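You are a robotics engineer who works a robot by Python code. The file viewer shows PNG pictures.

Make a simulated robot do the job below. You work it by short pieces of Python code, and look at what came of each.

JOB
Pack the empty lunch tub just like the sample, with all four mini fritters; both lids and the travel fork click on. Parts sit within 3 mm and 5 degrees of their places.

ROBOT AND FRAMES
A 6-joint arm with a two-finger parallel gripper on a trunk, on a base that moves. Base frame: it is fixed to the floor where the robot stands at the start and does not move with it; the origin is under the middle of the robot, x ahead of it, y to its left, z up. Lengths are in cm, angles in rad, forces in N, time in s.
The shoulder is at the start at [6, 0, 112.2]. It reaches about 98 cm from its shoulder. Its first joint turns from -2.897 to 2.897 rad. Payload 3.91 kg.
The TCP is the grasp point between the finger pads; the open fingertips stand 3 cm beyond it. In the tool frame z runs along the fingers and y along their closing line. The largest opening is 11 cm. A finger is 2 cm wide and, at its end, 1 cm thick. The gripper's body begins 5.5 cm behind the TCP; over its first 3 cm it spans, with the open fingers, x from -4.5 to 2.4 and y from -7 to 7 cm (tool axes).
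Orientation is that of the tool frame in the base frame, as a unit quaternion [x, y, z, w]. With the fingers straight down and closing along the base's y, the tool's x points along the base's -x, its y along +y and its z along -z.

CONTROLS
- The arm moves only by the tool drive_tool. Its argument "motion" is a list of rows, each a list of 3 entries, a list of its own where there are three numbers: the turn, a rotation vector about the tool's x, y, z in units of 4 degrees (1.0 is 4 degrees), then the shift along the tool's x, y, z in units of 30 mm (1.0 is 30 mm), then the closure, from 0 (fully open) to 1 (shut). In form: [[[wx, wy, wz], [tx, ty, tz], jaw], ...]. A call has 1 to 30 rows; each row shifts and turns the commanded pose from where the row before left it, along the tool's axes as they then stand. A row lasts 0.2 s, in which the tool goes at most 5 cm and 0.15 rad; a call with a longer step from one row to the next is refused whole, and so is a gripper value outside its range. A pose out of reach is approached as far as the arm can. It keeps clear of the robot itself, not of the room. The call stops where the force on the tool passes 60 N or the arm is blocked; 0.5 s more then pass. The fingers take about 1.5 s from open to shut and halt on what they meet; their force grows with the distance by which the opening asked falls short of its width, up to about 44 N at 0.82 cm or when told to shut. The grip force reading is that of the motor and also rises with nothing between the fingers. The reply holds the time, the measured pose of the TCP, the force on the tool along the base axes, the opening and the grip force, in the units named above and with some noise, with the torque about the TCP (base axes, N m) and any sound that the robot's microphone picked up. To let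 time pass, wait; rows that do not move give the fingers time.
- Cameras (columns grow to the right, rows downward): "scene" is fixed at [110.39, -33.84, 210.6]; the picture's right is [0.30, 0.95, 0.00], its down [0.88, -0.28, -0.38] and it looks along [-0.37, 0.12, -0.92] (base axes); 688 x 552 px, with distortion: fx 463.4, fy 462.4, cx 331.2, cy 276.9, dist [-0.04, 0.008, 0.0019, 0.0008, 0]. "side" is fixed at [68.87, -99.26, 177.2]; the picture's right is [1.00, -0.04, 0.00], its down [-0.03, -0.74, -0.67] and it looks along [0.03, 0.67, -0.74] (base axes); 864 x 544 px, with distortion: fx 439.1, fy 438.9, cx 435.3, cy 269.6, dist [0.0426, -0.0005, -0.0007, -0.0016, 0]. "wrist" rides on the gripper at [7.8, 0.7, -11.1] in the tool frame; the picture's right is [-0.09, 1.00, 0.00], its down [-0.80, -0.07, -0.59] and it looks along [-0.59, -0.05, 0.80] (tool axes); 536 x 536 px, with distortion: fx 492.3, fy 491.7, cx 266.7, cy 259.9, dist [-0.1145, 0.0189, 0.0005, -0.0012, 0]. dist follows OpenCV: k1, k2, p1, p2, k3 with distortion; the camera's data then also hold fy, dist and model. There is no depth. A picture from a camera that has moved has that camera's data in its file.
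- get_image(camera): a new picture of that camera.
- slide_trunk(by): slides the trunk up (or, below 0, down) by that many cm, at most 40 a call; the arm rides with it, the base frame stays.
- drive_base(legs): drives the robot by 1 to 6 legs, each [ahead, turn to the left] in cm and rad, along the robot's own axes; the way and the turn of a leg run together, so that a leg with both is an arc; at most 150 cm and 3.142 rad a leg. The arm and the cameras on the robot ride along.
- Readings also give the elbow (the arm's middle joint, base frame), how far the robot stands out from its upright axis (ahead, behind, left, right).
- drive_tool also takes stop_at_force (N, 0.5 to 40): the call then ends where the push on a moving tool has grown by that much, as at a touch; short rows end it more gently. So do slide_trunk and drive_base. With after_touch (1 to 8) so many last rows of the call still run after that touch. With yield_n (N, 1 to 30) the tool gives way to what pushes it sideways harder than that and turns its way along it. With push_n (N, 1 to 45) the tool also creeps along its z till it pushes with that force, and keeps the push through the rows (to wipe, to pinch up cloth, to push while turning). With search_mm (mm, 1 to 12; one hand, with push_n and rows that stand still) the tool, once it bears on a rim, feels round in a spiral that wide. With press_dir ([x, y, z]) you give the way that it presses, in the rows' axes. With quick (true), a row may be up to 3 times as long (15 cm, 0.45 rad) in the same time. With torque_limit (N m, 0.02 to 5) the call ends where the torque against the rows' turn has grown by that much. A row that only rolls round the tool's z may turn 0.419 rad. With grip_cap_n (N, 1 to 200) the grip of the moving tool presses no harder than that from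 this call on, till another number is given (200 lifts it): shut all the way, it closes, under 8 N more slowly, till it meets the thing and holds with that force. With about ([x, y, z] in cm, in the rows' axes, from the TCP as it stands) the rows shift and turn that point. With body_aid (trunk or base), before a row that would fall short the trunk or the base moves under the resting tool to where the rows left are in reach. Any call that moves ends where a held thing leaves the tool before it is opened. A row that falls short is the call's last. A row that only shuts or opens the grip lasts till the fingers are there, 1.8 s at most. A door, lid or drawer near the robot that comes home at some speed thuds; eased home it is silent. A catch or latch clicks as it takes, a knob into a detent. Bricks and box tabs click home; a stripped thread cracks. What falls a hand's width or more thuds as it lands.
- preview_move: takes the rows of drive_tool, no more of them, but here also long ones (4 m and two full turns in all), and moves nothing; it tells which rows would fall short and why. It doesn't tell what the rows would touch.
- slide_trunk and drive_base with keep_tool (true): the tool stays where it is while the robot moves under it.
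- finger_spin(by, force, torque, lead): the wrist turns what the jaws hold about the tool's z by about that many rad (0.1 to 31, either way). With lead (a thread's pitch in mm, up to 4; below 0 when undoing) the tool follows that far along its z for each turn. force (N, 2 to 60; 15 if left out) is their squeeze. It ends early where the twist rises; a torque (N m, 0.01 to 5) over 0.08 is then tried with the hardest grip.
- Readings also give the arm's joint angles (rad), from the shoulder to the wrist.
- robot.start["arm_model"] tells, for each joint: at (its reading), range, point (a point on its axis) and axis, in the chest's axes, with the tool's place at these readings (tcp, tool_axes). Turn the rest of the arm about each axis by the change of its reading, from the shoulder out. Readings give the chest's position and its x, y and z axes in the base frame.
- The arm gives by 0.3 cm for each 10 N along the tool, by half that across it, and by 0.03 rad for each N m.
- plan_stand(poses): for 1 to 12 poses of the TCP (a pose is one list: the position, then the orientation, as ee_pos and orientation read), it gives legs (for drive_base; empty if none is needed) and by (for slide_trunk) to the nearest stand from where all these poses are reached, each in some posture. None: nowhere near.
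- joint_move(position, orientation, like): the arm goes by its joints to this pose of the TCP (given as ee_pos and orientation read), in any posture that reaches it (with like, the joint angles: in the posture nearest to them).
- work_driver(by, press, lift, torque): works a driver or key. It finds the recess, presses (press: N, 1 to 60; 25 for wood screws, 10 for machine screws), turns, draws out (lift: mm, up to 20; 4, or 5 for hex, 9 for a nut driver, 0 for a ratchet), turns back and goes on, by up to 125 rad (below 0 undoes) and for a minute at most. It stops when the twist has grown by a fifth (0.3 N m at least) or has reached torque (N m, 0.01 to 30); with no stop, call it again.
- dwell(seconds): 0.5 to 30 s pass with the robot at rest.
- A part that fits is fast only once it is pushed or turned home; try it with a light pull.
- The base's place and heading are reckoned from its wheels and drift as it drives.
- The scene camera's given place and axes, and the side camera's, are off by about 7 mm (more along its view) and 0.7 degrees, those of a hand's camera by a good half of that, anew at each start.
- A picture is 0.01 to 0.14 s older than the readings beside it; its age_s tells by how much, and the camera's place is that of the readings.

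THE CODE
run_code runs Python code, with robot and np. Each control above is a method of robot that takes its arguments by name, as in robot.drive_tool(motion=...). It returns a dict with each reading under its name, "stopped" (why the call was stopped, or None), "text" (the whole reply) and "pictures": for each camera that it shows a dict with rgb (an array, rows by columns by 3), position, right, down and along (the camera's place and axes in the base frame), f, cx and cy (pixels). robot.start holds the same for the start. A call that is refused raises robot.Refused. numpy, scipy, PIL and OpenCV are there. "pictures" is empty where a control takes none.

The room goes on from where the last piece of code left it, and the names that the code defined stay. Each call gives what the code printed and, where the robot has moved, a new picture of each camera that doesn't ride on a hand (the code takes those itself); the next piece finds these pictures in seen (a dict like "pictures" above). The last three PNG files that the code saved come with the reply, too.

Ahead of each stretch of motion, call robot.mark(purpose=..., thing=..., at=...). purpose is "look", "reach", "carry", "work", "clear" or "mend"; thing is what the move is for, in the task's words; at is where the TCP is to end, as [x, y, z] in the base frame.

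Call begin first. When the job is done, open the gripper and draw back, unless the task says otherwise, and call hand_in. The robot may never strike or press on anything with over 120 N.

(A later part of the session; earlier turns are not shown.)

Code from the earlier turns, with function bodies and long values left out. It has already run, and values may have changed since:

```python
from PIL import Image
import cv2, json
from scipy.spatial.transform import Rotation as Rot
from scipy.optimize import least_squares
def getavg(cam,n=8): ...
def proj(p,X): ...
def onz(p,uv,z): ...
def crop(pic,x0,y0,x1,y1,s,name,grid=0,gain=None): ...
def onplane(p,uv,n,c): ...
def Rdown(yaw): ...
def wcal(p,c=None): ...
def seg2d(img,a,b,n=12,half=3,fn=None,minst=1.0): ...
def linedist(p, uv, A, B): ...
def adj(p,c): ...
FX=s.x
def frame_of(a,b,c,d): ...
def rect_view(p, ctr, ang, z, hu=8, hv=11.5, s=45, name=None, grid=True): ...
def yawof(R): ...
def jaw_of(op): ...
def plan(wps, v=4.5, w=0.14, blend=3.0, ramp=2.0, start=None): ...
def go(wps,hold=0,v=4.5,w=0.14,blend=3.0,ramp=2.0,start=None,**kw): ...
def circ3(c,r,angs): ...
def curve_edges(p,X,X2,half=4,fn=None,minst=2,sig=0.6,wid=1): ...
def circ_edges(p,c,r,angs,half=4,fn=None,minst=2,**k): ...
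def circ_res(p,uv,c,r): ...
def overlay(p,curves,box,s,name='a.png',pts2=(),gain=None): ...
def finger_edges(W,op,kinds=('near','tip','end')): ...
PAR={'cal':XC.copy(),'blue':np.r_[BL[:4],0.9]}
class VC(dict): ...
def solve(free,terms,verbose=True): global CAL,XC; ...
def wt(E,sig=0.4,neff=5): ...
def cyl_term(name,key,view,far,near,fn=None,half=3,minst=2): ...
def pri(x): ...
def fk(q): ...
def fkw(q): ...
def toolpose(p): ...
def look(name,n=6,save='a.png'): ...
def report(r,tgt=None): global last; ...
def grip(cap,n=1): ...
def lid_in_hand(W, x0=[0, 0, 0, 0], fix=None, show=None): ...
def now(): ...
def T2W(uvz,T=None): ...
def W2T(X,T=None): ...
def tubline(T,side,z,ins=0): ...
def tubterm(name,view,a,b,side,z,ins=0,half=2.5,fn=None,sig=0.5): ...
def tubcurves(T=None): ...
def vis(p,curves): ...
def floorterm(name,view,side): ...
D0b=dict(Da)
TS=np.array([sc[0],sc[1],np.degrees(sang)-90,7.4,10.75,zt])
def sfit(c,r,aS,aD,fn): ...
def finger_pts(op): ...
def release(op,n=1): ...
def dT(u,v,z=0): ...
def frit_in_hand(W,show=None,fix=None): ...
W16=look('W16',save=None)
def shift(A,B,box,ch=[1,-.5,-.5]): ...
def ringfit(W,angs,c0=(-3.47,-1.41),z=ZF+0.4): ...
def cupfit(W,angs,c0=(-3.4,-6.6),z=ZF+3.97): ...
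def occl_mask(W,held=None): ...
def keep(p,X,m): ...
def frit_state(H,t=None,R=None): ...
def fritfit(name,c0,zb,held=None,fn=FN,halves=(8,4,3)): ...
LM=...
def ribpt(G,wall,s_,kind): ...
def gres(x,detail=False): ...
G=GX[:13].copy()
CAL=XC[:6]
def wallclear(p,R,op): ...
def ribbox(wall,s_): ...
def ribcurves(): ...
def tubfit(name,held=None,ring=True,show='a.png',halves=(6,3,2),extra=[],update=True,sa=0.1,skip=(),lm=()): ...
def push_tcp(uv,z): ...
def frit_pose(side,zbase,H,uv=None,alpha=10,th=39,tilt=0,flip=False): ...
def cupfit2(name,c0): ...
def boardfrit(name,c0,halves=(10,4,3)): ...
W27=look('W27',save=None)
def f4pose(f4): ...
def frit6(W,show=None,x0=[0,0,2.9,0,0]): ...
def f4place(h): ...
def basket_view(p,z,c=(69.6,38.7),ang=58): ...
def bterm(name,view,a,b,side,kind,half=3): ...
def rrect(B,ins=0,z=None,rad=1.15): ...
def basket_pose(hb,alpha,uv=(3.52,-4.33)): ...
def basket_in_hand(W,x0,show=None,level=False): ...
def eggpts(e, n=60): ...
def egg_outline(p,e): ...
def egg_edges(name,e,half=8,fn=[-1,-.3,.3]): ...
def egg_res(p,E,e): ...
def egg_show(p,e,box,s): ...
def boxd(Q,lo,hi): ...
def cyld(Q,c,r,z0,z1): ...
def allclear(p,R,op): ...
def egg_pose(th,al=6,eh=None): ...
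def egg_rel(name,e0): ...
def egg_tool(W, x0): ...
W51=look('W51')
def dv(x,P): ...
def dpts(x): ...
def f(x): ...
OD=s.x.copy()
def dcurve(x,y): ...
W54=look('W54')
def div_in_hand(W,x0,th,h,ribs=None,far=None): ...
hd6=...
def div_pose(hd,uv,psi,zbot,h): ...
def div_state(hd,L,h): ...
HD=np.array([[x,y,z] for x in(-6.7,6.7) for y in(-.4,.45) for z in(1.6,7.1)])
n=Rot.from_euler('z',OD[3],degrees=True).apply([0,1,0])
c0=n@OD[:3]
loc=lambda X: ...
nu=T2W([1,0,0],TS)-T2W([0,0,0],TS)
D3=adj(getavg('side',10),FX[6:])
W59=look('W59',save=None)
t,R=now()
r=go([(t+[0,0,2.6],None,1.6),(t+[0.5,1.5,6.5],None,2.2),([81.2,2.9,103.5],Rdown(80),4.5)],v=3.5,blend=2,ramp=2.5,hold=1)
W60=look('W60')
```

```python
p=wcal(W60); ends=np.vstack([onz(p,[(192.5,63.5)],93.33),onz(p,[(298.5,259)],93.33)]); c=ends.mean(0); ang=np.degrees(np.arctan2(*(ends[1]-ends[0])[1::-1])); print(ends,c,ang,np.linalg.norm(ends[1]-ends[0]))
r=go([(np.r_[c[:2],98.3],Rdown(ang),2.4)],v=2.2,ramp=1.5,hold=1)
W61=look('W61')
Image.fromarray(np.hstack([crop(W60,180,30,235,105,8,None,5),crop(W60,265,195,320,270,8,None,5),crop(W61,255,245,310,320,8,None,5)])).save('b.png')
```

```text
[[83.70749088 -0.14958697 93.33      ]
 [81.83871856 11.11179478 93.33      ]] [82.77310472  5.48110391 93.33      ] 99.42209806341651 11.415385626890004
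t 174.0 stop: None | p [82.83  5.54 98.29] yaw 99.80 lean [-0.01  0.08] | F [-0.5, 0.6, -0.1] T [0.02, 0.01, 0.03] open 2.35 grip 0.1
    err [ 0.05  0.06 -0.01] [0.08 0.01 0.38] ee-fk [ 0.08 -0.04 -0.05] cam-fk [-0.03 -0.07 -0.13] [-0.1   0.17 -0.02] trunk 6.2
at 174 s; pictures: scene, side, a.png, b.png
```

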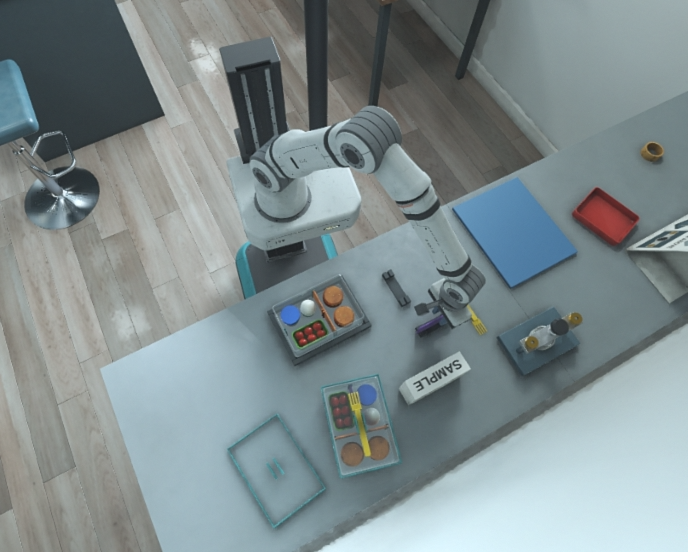

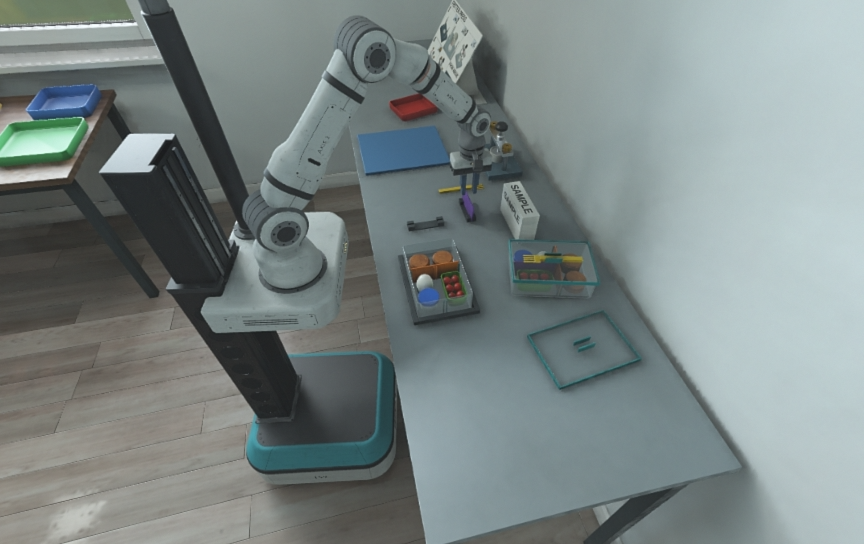

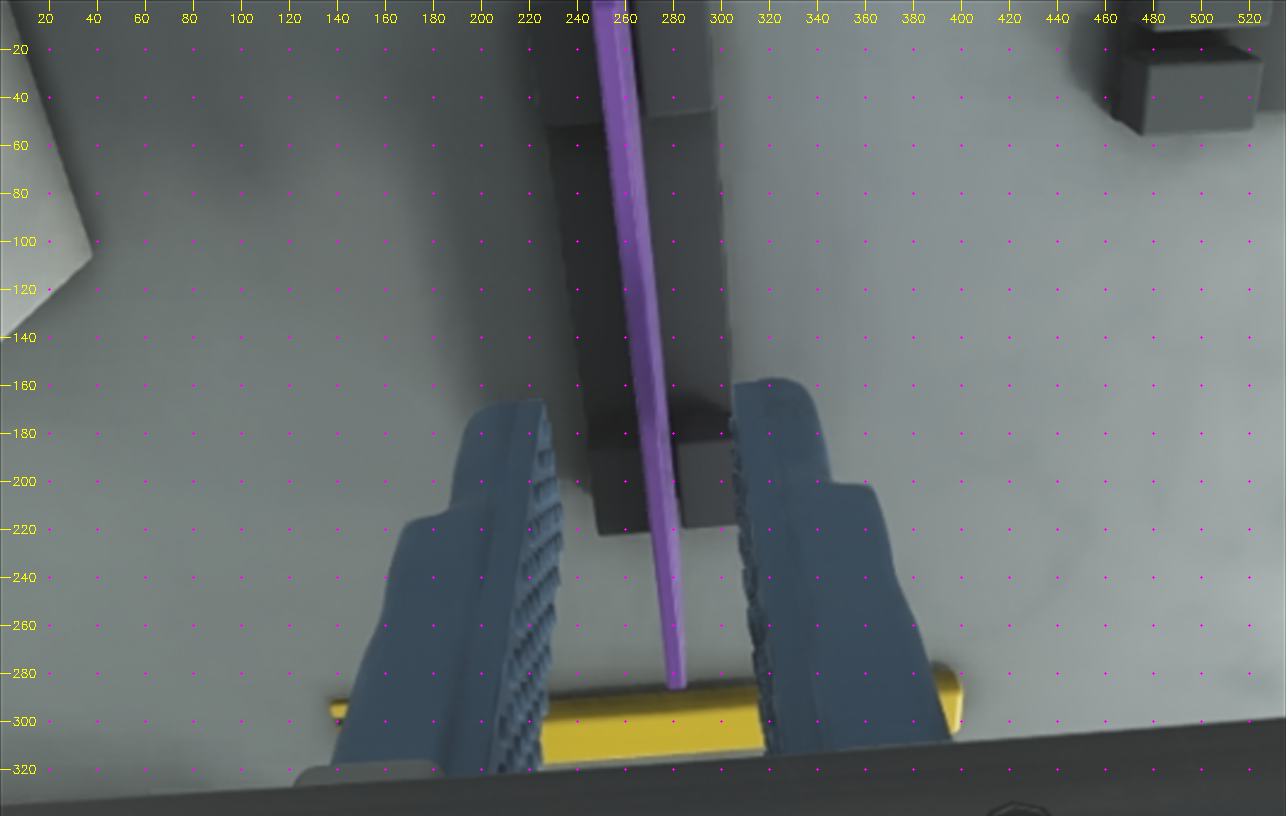

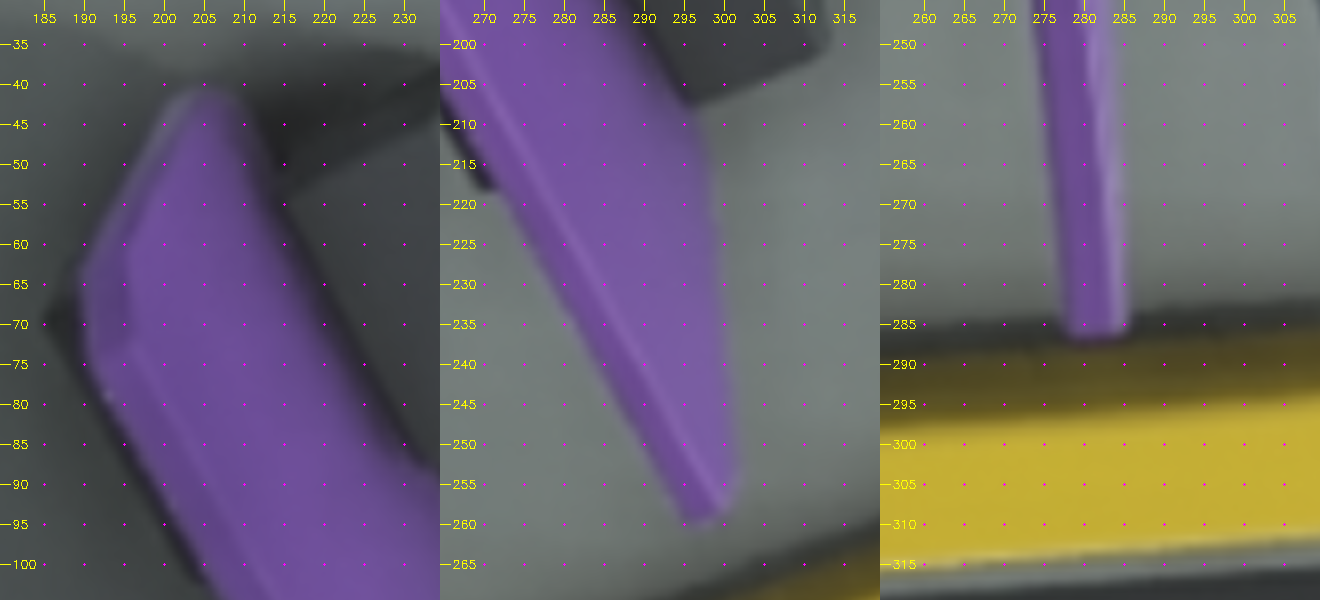

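```python
PL=[('W60','tn',(193,73.8),.7),('W60','sn',(192.5,62.5),.7),('W60','bn',(203,41),.8),('W60','tf',(297,259.7),.6),('W60','sf',(302,254),1),('W61','tf',(281,286.6),.7)]
e_l60=seg2d(W60['rgb'],(197,86),(290,251),20,3); e_l61=seg2d(W61['rgb'],(247.5,10),(277,280),24,3); e_r61=seg2d(W61['rgb'],(262,10),(281,200),20,3)
def f(x):
    L,cx_,cz=x[5:8]; V=VC(CAL); h=5.5; th=.3
    P={'tn':[-L+cx_,0,0],'sn':[-L,0,-cz],'bn':[-L,0,-h+cz],'tf':[L-cx_,0,0],'sf':[L,th/2,-cz]}
    return np.concatenate([(proj(V[v],dv(x,P[k]))[0]-uv)/sg for v,k,uv,sg in PL]+[linedist(V['W60'],e_l60,*dv(x,[[-6,-th/2,0],[6,-th/2,0]]))*.7,linedist(V['W61'],e_r61,*dv(x,[[-6,th/2,-h],[6,th/2,-h]]))*.3,linedist(V['W61'],e_l61,*dv(x,[[-6,-th/2,0],[6,-th/2,0]]))*.7,[x[4]/2,(cx_-.26)/.05,(cz-.8)/.1,(x[2]-93.75)/.08]])
s=least_squares(f,[82.8,5.5,93.75,99.6,0,5.8,0.26,0.8],loss='soft_l1'); PD=s.x.copy(); print(PD.round(2),s.fun[:12].round(1))
assert abs(PD[5]-5.8)<0.15 and abs(PD[2]-93.75)<0.25
pg=dv(PD,[0,0,1.75])
r=go([(pg,Rdown(PD[3]))],v=1.2,ramp=1)
r=grip(30)
t,R=now(); hp=R.inv().apply(PD[:3]-t); print('top centre in tool',hp.round(2))
assert 0.1<r['opening']<0.45
robot.mark(purpose='carry',thing='purple divider',at=list(map(float,T2W([0,-4.19,95.5]))))
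r=go([(t+[0,0,2.0],None)],v=0.5,ramp=0.5,stop_at_force=5)
W62=look('W62')
hp6=div_in_hand(W62,[hp[0],0,hp[2],0,0,0],0.3,5.5)
```

```text
[ 82.79   5.52  93.71 100.05   0.26   5.72   0.28   0.78] [ 0.4 -0.6 -0.3 -0.  -0.3  1.3  1.4  0.3 -0.2  0.2  0.4 -1.1]
t 175.3 stop: None | p [82.65  5.43 95.52] yaw 99.80 lean [-0.11  0.01] | F [-0.6, 0.6, -0.3] T [0.0, -0.03, -0.02] open 2.35 grip 0.0
    err [-0.15 -0.1   0.05] [ 0.01  0.11 -0.25] ee-fk [ 0.18 -0.05  0.02] cam-fk [ 0.07  0.08 -0.11] [-0.02 -0.   -0.05] trunk 6.2
t 176.4 stop: None | p [82.7   5.46 95.49] yaw 99.80 lean [-0.15 -0.02] | F [-0.5, -0.3, -0.1] T [0.02, -0.03, 0.0] open 0.19 grip 34.0
     ee-fk [ 0.23 -0.05  0.01] cam-fk [-0.11  0.07 -0.01] [-0.05 -0.04 -0.06] trunk 6.2
   >> mean force: [-0.13, 0.09, 0.0]
top centre in tool [-0.04 -0.1   1.77]
t 177.8 stop: None | p [82.69  5.46 97.4 ] yaw 99.69 lean [-0.25 -0.08] | F [0.0, 0.5, -0.1] T [-0.01, -0.02, 0.02] open 0.19 grip 26.6
    err [-0.01 -0.01 -0.09] [-0.06  0.1  -0.11] ee-fk [0.05 0.02 0.14] cam-fk [0.1  0.08 0.12] [-0.02 -0.11  0.04] trunk 6.2
divider in hand [-0.04 -0.01  1.77 -0.09  0.   -0.06] 0.44 [16, 16]
at 178 s; pictures: scene, side, a.png
```

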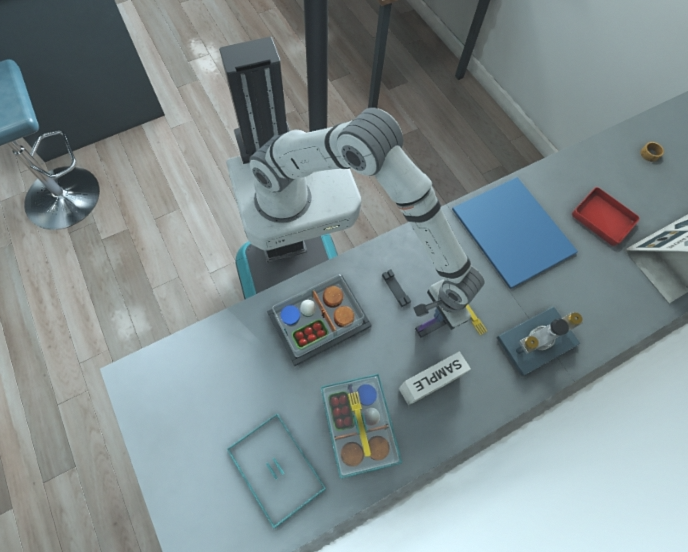

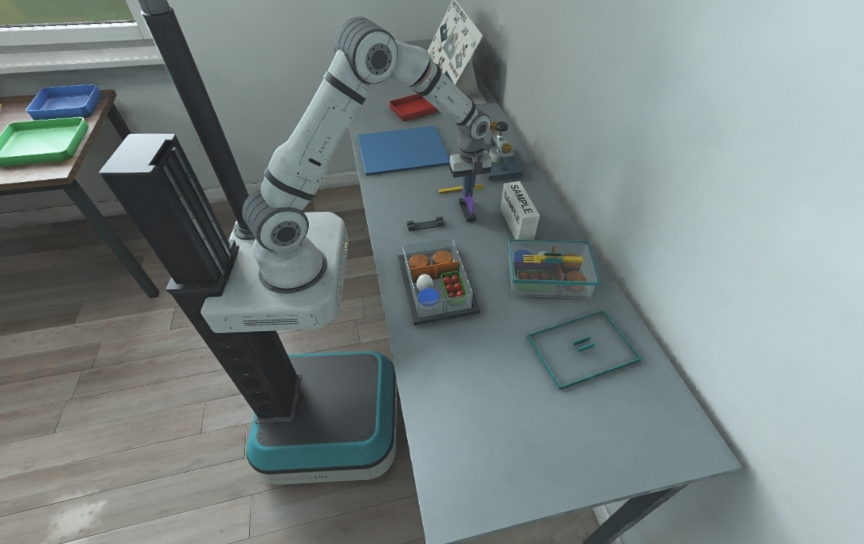

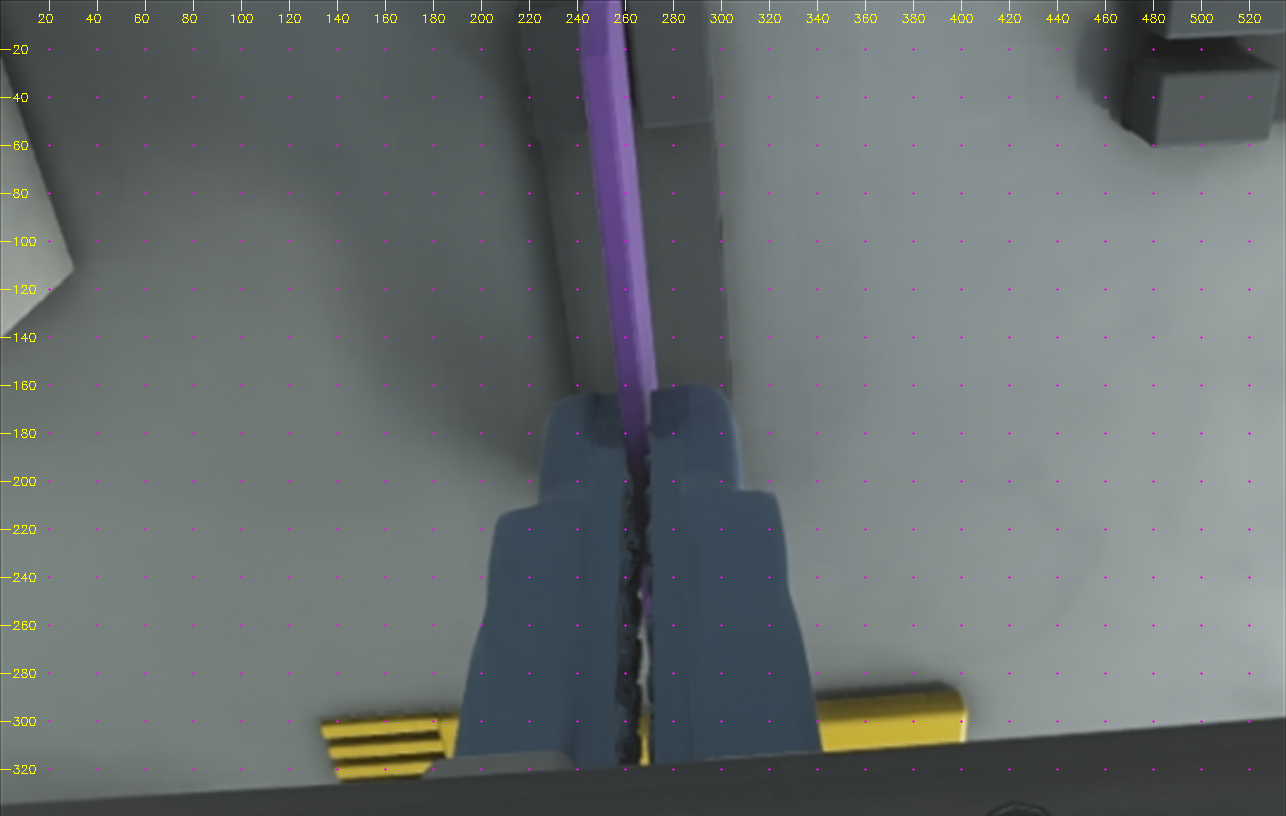

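```python
import inspect
print(now())
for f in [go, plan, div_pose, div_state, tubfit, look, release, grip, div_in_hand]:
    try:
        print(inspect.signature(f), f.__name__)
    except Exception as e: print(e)
print(PAR['tub'], hp6)
print(div_state(hp6,5.72,5.5))
print(div_pose(hp6,(0,-4.19),90,94.9,5.5))
print(np.array(HD).shape, HD)
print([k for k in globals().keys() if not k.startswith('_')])
```

```text
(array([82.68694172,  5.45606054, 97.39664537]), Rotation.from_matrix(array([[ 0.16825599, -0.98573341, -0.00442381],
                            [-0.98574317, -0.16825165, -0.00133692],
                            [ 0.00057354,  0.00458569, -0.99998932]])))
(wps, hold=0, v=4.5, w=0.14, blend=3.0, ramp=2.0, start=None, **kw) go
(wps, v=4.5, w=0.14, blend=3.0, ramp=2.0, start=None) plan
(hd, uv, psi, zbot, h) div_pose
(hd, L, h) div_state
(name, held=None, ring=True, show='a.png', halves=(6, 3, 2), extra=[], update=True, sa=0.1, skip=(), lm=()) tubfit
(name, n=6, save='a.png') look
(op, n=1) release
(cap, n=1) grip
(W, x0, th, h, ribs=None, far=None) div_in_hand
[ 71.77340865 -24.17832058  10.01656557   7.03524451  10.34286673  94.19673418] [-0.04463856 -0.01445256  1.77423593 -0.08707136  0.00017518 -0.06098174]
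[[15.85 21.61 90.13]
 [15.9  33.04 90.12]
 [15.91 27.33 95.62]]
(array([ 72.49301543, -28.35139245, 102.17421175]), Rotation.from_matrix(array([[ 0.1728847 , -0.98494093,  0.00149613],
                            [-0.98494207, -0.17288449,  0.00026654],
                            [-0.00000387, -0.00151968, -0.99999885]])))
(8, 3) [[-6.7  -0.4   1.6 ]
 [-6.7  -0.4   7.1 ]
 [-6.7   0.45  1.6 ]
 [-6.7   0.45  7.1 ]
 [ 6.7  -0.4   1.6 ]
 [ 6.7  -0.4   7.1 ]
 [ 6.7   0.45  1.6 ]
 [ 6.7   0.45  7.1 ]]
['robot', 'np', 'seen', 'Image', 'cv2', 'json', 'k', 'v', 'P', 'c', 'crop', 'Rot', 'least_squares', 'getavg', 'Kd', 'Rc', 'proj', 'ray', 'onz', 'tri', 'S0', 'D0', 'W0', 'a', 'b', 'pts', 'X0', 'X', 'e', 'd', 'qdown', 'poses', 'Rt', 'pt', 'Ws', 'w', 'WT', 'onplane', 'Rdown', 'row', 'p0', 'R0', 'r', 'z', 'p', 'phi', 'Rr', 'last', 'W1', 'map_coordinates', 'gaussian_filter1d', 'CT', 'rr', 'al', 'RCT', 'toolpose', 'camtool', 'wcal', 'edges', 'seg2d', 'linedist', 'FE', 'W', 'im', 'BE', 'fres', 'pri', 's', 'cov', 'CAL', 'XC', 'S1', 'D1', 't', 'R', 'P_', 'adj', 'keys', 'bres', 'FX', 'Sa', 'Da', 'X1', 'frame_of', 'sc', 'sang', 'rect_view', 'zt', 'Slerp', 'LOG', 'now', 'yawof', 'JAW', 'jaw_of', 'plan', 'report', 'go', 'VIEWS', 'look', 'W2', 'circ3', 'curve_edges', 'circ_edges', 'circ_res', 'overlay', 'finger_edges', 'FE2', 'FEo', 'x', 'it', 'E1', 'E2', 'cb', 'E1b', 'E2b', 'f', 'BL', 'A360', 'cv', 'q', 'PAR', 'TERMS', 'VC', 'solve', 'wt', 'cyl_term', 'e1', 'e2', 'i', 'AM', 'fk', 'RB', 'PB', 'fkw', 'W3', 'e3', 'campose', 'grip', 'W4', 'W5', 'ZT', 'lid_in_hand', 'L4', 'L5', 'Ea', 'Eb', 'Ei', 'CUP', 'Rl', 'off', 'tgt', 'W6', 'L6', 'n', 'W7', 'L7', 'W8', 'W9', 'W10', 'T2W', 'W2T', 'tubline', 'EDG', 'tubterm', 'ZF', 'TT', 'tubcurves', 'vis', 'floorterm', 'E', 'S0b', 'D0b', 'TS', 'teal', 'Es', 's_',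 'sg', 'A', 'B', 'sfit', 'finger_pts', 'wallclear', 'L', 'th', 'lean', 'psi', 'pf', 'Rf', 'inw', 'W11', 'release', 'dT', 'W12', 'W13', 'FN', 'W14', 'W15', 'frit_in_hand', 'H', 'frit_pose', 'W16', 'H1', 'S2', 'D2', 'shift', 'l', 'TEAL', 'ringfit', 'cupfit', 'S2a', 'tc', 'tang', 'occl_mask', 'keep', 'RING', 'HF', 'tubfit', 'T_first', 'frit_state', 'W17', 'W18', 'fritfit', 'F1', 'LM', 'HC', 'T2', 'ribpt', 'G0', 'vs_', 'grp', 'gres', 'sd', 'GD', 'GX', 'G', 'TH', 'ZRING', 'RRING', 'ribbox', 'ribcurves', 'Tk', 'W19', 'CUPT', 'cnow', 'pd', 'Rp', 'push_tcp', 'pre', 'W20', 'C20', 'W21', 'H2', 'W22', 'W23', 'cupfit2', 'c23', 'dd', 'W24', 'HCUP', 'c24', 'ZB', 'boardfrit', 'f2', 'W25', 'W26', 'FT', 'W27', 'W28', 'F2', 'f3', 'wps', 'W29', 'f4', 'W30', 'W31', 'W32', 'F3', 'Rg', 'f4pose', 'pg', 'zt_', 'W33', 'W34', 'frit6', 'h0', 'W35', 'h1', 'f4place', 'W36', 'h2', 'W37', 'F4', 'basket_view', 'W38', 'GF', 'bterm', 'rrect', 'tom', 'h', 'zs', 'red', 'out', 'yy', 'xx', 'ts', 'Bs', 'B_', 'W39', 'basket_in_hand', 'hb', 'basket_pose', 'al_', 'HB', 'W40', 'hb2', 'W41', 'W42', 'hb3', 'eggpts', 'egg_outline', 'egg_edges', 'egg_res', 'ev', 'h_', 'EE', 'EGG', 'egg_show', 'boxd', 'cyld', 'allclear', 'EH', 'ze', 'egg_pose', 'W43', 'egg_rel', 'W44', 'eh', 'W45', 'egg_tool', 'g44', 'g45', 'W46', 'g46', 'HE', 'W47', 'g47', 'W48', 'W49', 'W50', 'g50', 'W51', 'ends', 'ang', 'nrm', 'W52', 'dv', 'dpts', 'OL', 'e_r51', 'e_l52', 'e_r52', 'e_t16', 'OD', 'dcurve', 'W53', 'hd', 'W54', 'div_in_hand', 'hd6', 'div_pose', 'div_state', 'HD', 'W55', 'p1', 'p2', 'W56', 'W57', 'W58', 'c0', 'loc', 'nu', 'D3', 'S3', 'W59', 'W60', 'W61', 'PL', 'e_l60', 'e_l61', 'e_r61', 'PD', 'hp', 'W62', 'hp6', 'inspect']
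at 178 s; pictures: none, as the robot has not moved
```

```python
pt_,Rt_=div_pose(hp6,(0,-4.19),90,94.7,5.5)
pfin,_=div_pose(hp6,(0,-4.19),90,88.22,5.5)
robot.mark(purpose="carry",thing="purple divider",at=list(map(float,pfin)))
p,R=now()
r=go([(np.array([p[0],p[1],103.6]),None,None),(np.array([pt_[0],pt_[1],103.6]),Rt_,None),(pt_,Rt_,None)],hold=1,blend=1.5,stop_at_force=None) if False else go([(np.array([p[0],p[1],103.6]),None,None),(np.array([pt_[0],pt_[1],103.6]),Rt_,None),(pt_,Rt_,None)],hold=1,blend=1.5)
W63=look('W63',save='b.png')
print(div_state(hp6,5.72,5.5))
tubfit('W63',HD,ring=False,sa=0.5)
print(div_state(hp6,5.72,5.5))
```

```text
t 180.8 stop: None | p [ 72.56 -28.39 101.95] yaw 100.15 lean [0.35 0.25] | F [0.1, 0.4, -0.1] T [0.06, 0.02, 0.01] open 0.19 grip 26.8
    err [ 0.06 -0.04 -0.03] [ 0.23 -0.27  0.19] ee-fk [ 0.03 -0.14  0.04] cam-fk [-0.05  0.1   0.07] [-0.08 -0.03  0.1 ] trunk 6.2
[[  0.11  -9.94  94.66]
 [  0.08   1.5   94.69]
 [  0.07  -4.24 100.17]]
tub [ 71.63 -24.2    9.99] d [-0.14 -0.02 -0.03] {'+u': (38, -0.4), '-u': (38, 0.4)} 0
[[  0.26  -9.94  94.66]
 [  0.22   1.5   94.69]
 [  0.21  -4.24 100.17]]
at 181 s; pictures: scene, side, b.png, a.png
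```

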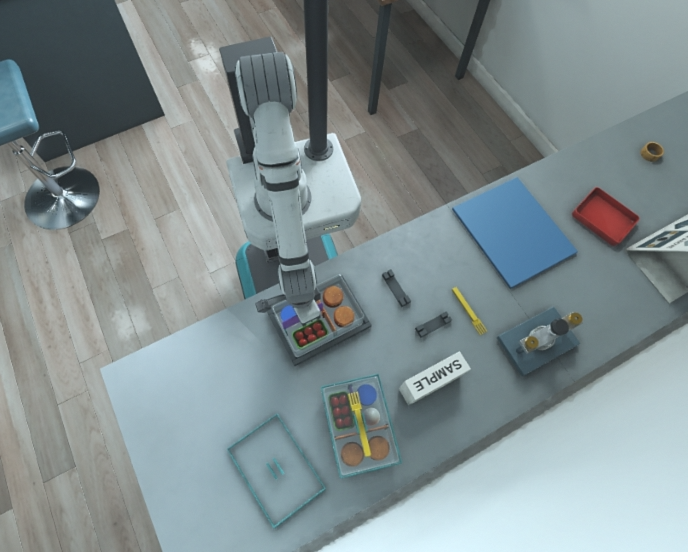

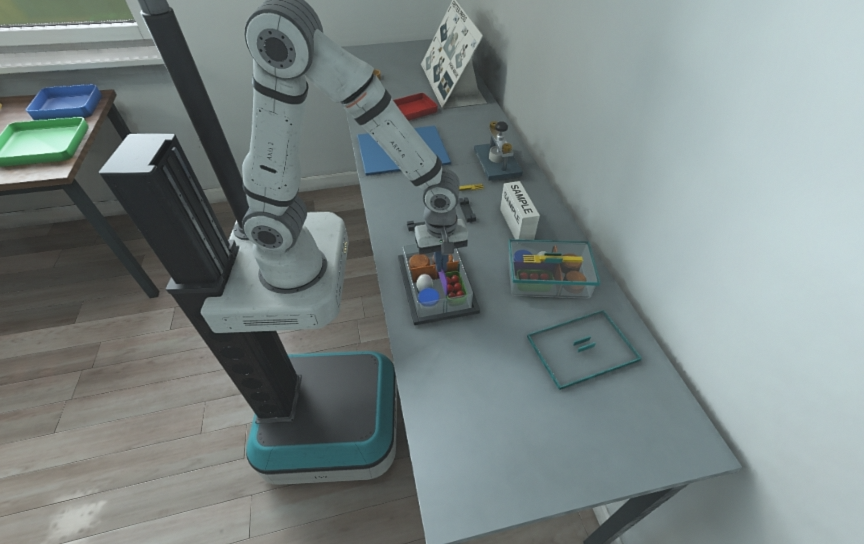

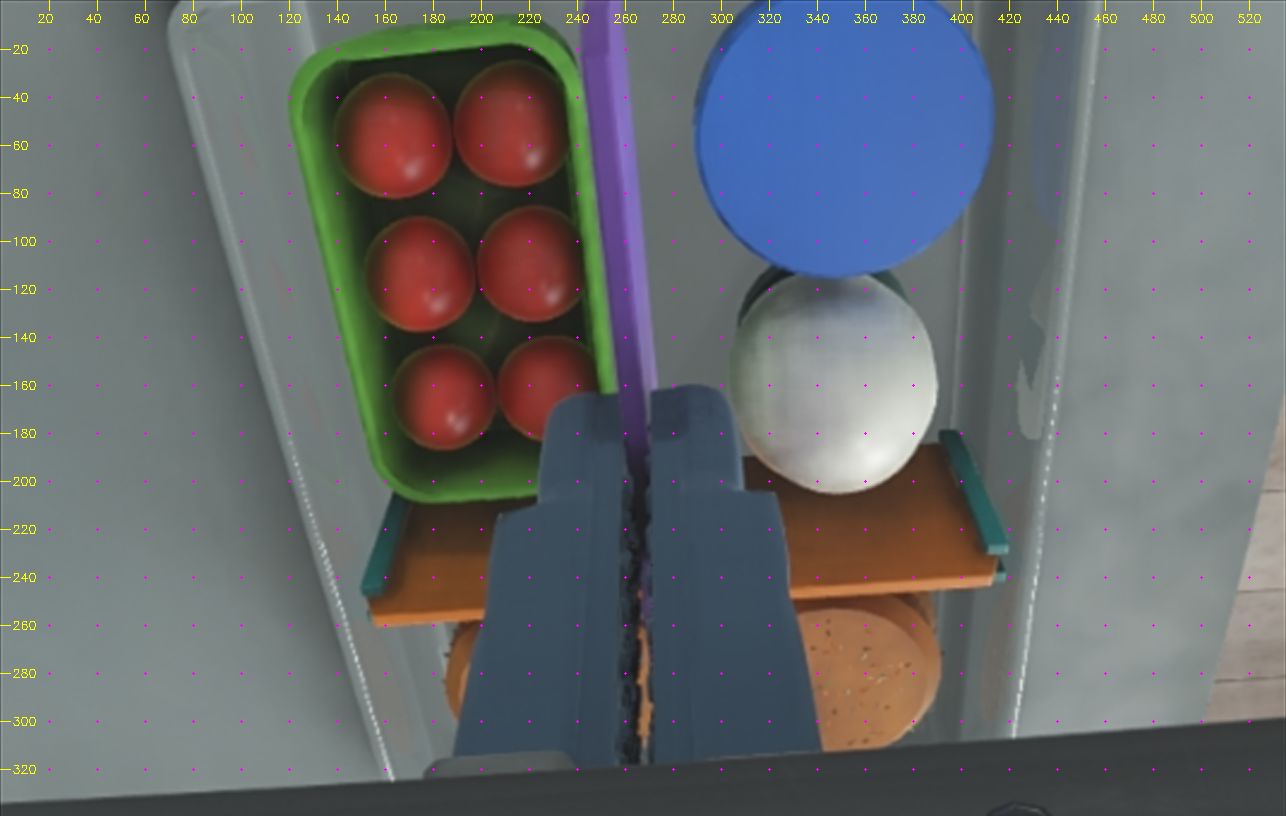

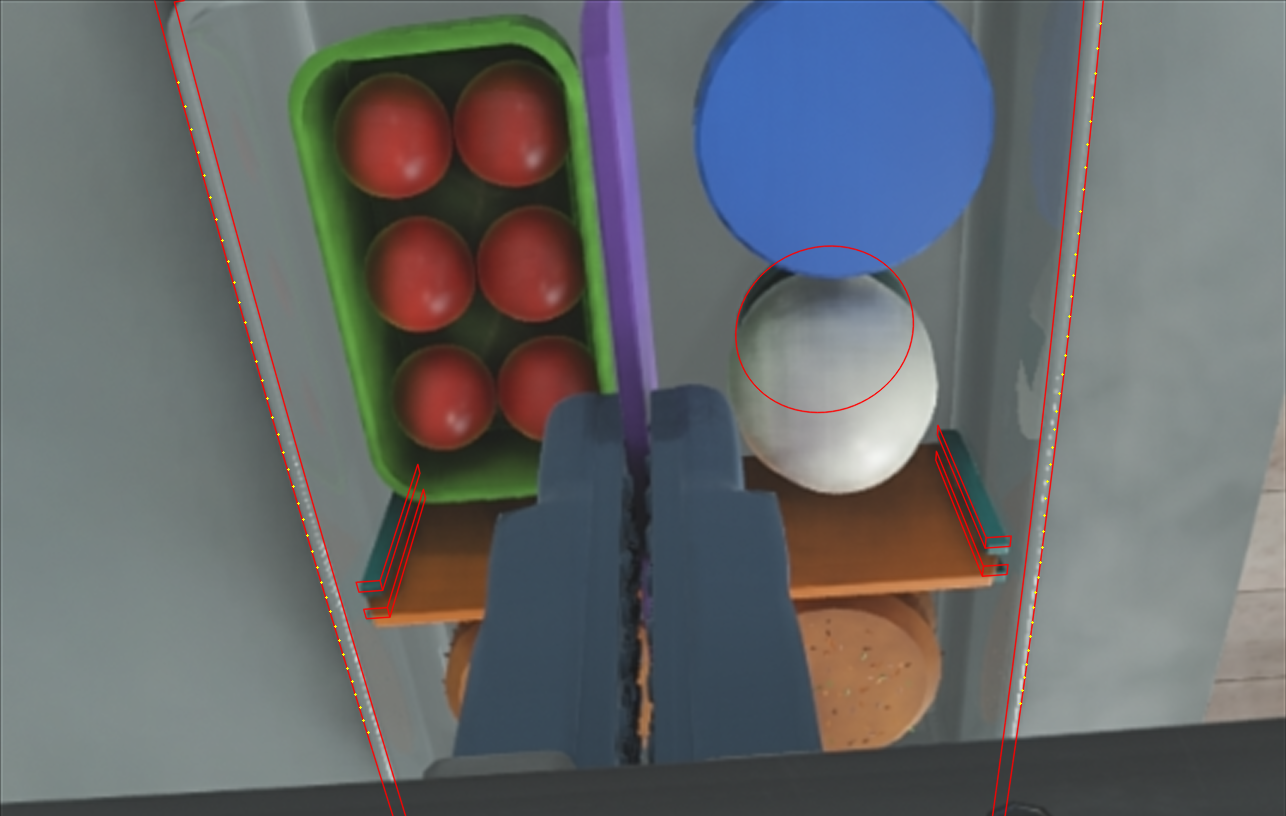

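```python
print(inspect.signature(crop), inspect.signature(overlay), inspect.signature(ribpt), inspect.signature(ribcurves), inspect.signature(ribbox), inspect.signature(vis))
print(G, LM)
Wc=wcal(W63)
def showc(W,curves,box,s,name,col=(255,0,0)):
    x0,y0,x1,y1=box
    im=np.clip(W['rgb'],0,255).astype(np.uint8)[y0:y1,x0:x1]
    im=cv2.resize(im,None,fx=s,fy=s,interpolation=cv2.INTER_CUBIC).copy()
    for c in curves:
        q=np.array([proj(W,x) for x in c]).reshape(-1,2)
        q=((q-[x0,y0]+0.5)*s-0.5)
        cv2.polylines(im,[np.round(q*16).astype(np.int32)],False,col,1,cv2.LINE_AA,4)
    if name: Image.fromarray(im).save(name)
    return im
rc=ribcurves(PAR['tub']) if len(inspect.signature(ribcurves).parameters)>=1 else ribcurves()
a=showc(Wc,rc,(135,215,195,275),10,None); b=showc(Wc,rc,(385,200,445,260),10,None)
Image.fromarray(np.hstack([a,b])).save('a.png')
```

```text
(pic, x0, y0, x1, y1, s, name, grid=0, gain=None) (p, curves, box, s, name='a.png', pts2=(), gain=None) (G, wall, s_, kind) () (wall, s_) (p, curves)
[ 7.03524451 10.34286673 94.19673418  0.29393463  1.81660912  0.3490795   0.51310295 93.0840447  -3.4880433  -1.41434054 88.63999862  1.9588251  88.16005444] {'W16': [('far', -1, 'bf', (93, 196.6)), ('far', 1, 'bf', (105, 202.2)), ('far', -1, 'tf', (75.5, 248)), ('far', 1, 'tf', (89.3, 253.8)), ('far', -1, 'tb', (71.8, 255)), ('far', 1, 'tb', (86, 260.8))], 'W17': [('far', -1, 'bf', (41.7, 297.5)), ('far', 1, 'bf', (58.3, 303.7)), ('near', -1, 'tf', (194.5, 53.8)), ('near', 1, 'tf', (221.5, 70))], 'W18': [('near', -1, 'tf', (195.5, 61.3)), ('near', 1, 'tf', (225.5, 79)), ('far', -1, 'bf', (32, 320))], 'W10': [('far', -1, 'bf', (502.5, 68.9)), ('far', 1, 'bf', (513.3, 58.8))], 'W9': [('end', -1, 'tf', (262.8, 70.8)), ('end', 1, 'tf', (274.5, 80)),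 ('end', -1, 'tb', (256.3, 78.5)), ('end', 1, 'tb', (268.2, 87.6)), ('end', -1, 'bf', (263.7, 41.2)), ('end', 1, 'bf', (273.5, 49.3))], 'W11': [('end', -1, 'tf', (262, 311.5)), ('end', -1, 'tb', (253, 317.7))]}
at 181 s; pictures: a.png
```

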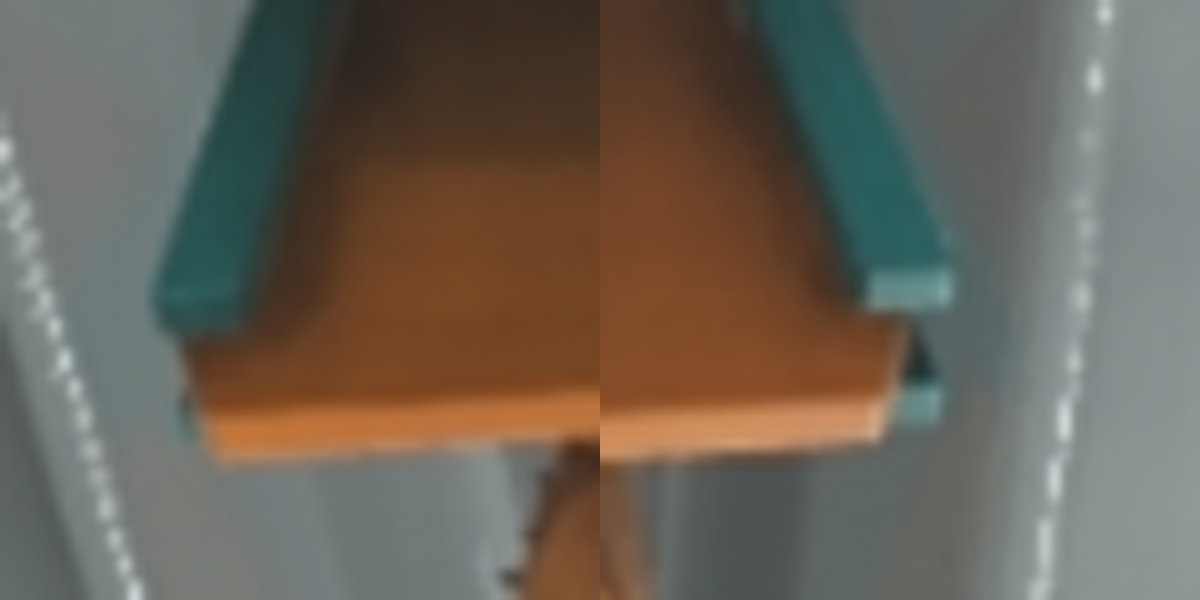

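```python
for nm,px,z in [('R-',(411.3,226.5),93.08),('R-',(419.7,226.2),93.08),('R-',(411.3,230.4),93.08),('R-',(419.7,230.1),93.08),('R+',(418.7,238),93.08),('R+',(418.5,241.7),93.08),
  ('L-',(149.7,244.2),93.08),('L-',(158.5,243.7),93.08),('L-',(150.5,248),93.08),('L-',(158.8,247.5),93.08),
  ('OL',(155.8,255.7),93.75),('OL',(156.3,260.8),93.75),('OR',(413.5,239.3),93.75),('OR',(412.7,243.5),93.75)]:
    print(nm, np.round(W2T(onz(Wc,px,z)),2))
print(type(rc), np.array(rc[0]).shape)
p,R=now()
def divbox(hd,L,h,t=0.15):
    Rd=Rot.from_rotvec(np.radians(hd[3:6]))
    cs=[]
    for sy in(-t,t):
        pts=np.array([[-L,sy,0],[L,sy,0],[L,sy,h-0.8],[L-0.26,sy,h],[-L+0.26,sy,h],[-L,sy,h-0.8],[-L,sy,0]])
        dense=np.vstack([np.linspace(pts[i],pts[i+1],12) for i in range(len(pts)-1)])
        cs.append(p+R.apply(hd[:3]+Rd.apply(dense)))
    return cs
print(np.array(proj(Wc,divbox(hp6,5.72,5.5)[0][0])))
a=showc(Wc,divbox(hp6,5.72,5.5),(215,0,315,170),6,'a.png')
```

```text
R- [[-6.29  1.52 93.08]]
R- [[-6.7   1.54 93.08]]
R- [[-6.31  1.75 93.08]]
R- [[-6.73  1.77 93.08]]
R+ [[-6.72  2.24 93.08]]
R+ [[-6.73  2.46 93.08]]
L- [[ 6.68  1.48 93.08]]
L- [[ 6.23  1.49 93.08]]
L- [[ 6.69  1.71 93.08]]
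L- [[ 6.27  1.72 93.08]]
OL [[ 6.3   1.73 93.75]]
OL [[ 6.34  2.05 93.75]]
OR [[-6.27  1.82 93.75]]
OR [[-6.25  2.06 93.75]]
<class 'list'> (5, 3)
[[277.7681026  340.93195957]]
at 181 s; pictures: a.png
```

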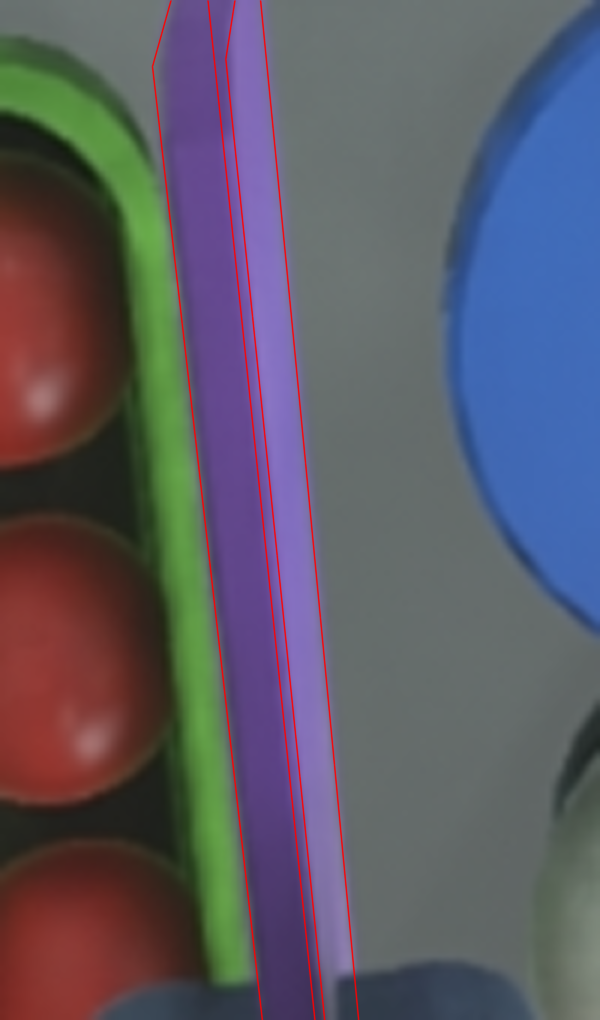

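```python
PAR['tub'][:2]+=dT(-0.01,0.13,0)[:2]
print(div_state(hp6,5.72,5.5))
pt_,Rt_=div_pose(hp6,(0.04,-4.19),90,93.7,5.5)
r=go([(pt_,Rt_,None)],hold=1,v=0.4,stop_at_force=3)
W64=look('W64',save='b.png')
print(div_state(hp6,5.72,5.5))
tubfit('W64',HD,ring=False,sa=0.5)
print(div_state(hp6,5.72,5.5))
Wc=wcal(W64)
a=showc(Wc,[],(125,220,185,280),10,None); b=showc(Wc,[],(385,205,445,265),10,None)
Image.fromarray(np.hstack([a,b])).save('b.png')
```

```text
[[  0.27 -10.07  94.66]
 [  0.23   1.37  94.69]
 [  0.22  -4.37 100.17]]
t 182.3 stop: None | p [ 72.36 -28.22 100.97] yaw 100.22 lean [ 0.23 -0.26] | F [-0.4, 0.0, -0.2] T [0.0, -0.02, -0.01] open 0.19 grip 26.6
    err [ 0.01  0.02 -0.  ] [-0.27 -0.15  0.29] ee-fk [ 0.16 -0.01  0.03] cam-fk [ 0.06 -0.06  0.01] [-0.07 -0.06  0.04] trunk 6.2
[[ 0.09 -9.93 93.73]
 [ 0.03  1.51 93.67]
 [ 0.05 -4.18 99.2 ]]
tub [ 71.58 -24.08  10.05] d [-0.02 -0.    0.06] {'+u': (36, -0.5), '-u': (35, 0.6)} 0
[[ 0.1  -9.93 93.73]
 [ 0.06  1.51 93.67]
 [ 0.07 -4.18 99.2 ]]
at 182 s; pictures: scene, side, a.png, b.png
```

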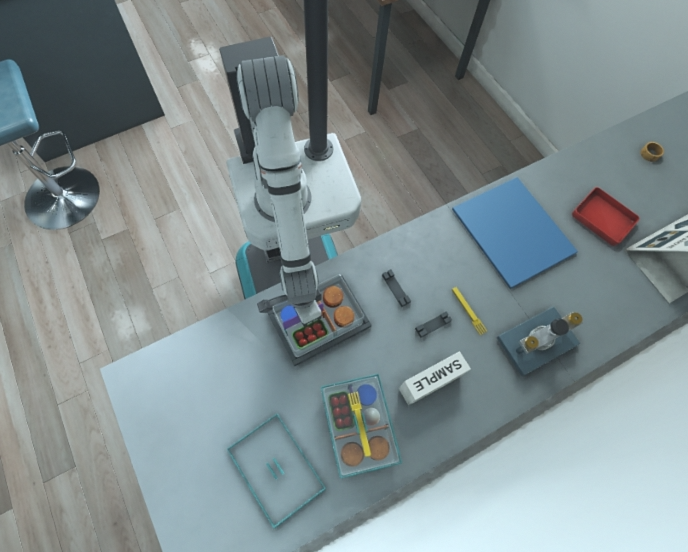

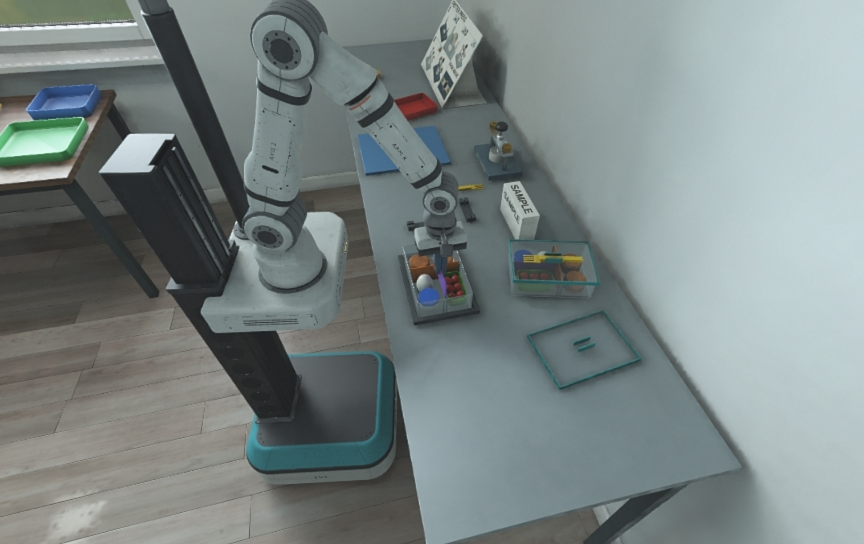

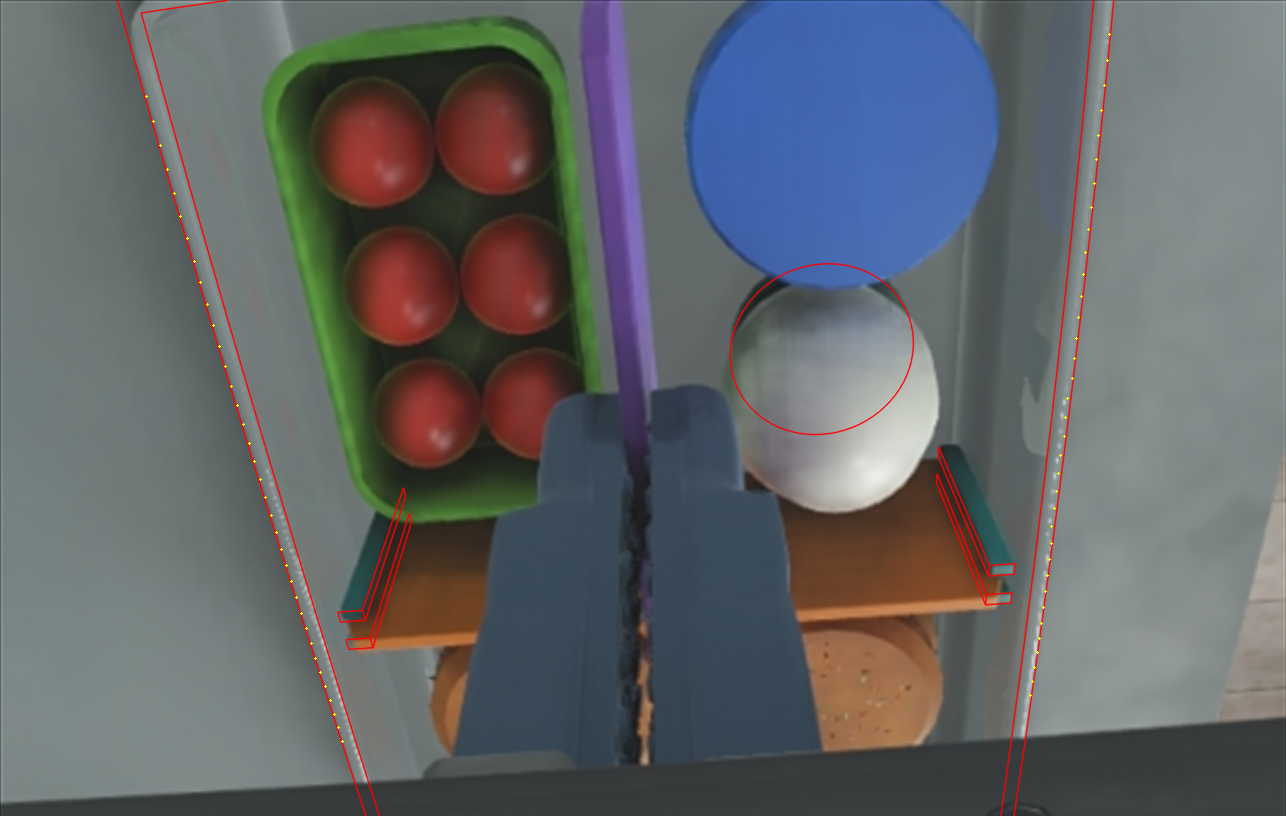

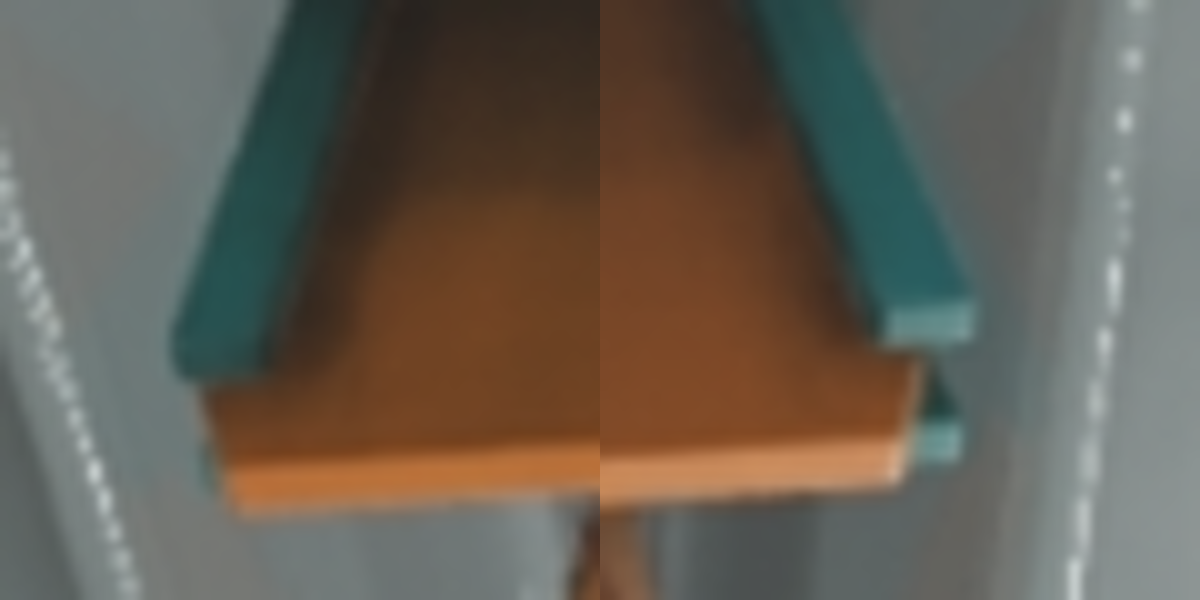

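```python
pa,Ra=div_pose(hp6,(0.04,-4.19),90,93.5,5.5)
pb,Rb=div_pose(hp6,(0.04,-4.19),90,92.1,5.5)
r=go([(pa,Ra,None),(pb,Rb,None)],hold=0,v=0.15,blend=0.1,stop_at_force=3)
print(div_state(hp6,5.72,5.5))
W65=look('W65',save='b.png')
tubfit('W65',HD,ring=False,sa=0.5)
print(div_state(hp6,5.72,5.5))
```

```text
t 185.2 stop: None | p [ 72.31 -28.19  99.28] yaw 99.78 lean [-0.02  0.06] | F [0.5, -0.2, 0.2] T [-0.04, 0.02, 0.0] open 0.19 grip 27.0
    err [-0.03  0.06 -0.1 ] [ 0.04  0.1  -0.2 ] ee-fk [ 0.07 -0.13 -0.01] cam-fk [-0.03 -0.07  0.  ] [-0.05 -0.15 -0.04] trunk 6.2
[[-0.01 -9.84 92.  ]
 [ 0.03  1.6  92.01]
 [ 0.02 -4.13 97.5 ]]
tub [ 71.56 -24.05  10.1 ] d [-0.02  0.03  0.05] {'+u': (32, -0.5), '-u': (32, 0.4), '-v': (5, 0.0)} 0
[[-0.01 -9.88 92.  ]
 [ 0.04  1.56 92.01]
 [ 0.03 -4.16 97.5 ]]
at 185 s; pictures: scene, side, b.png, a.png
```

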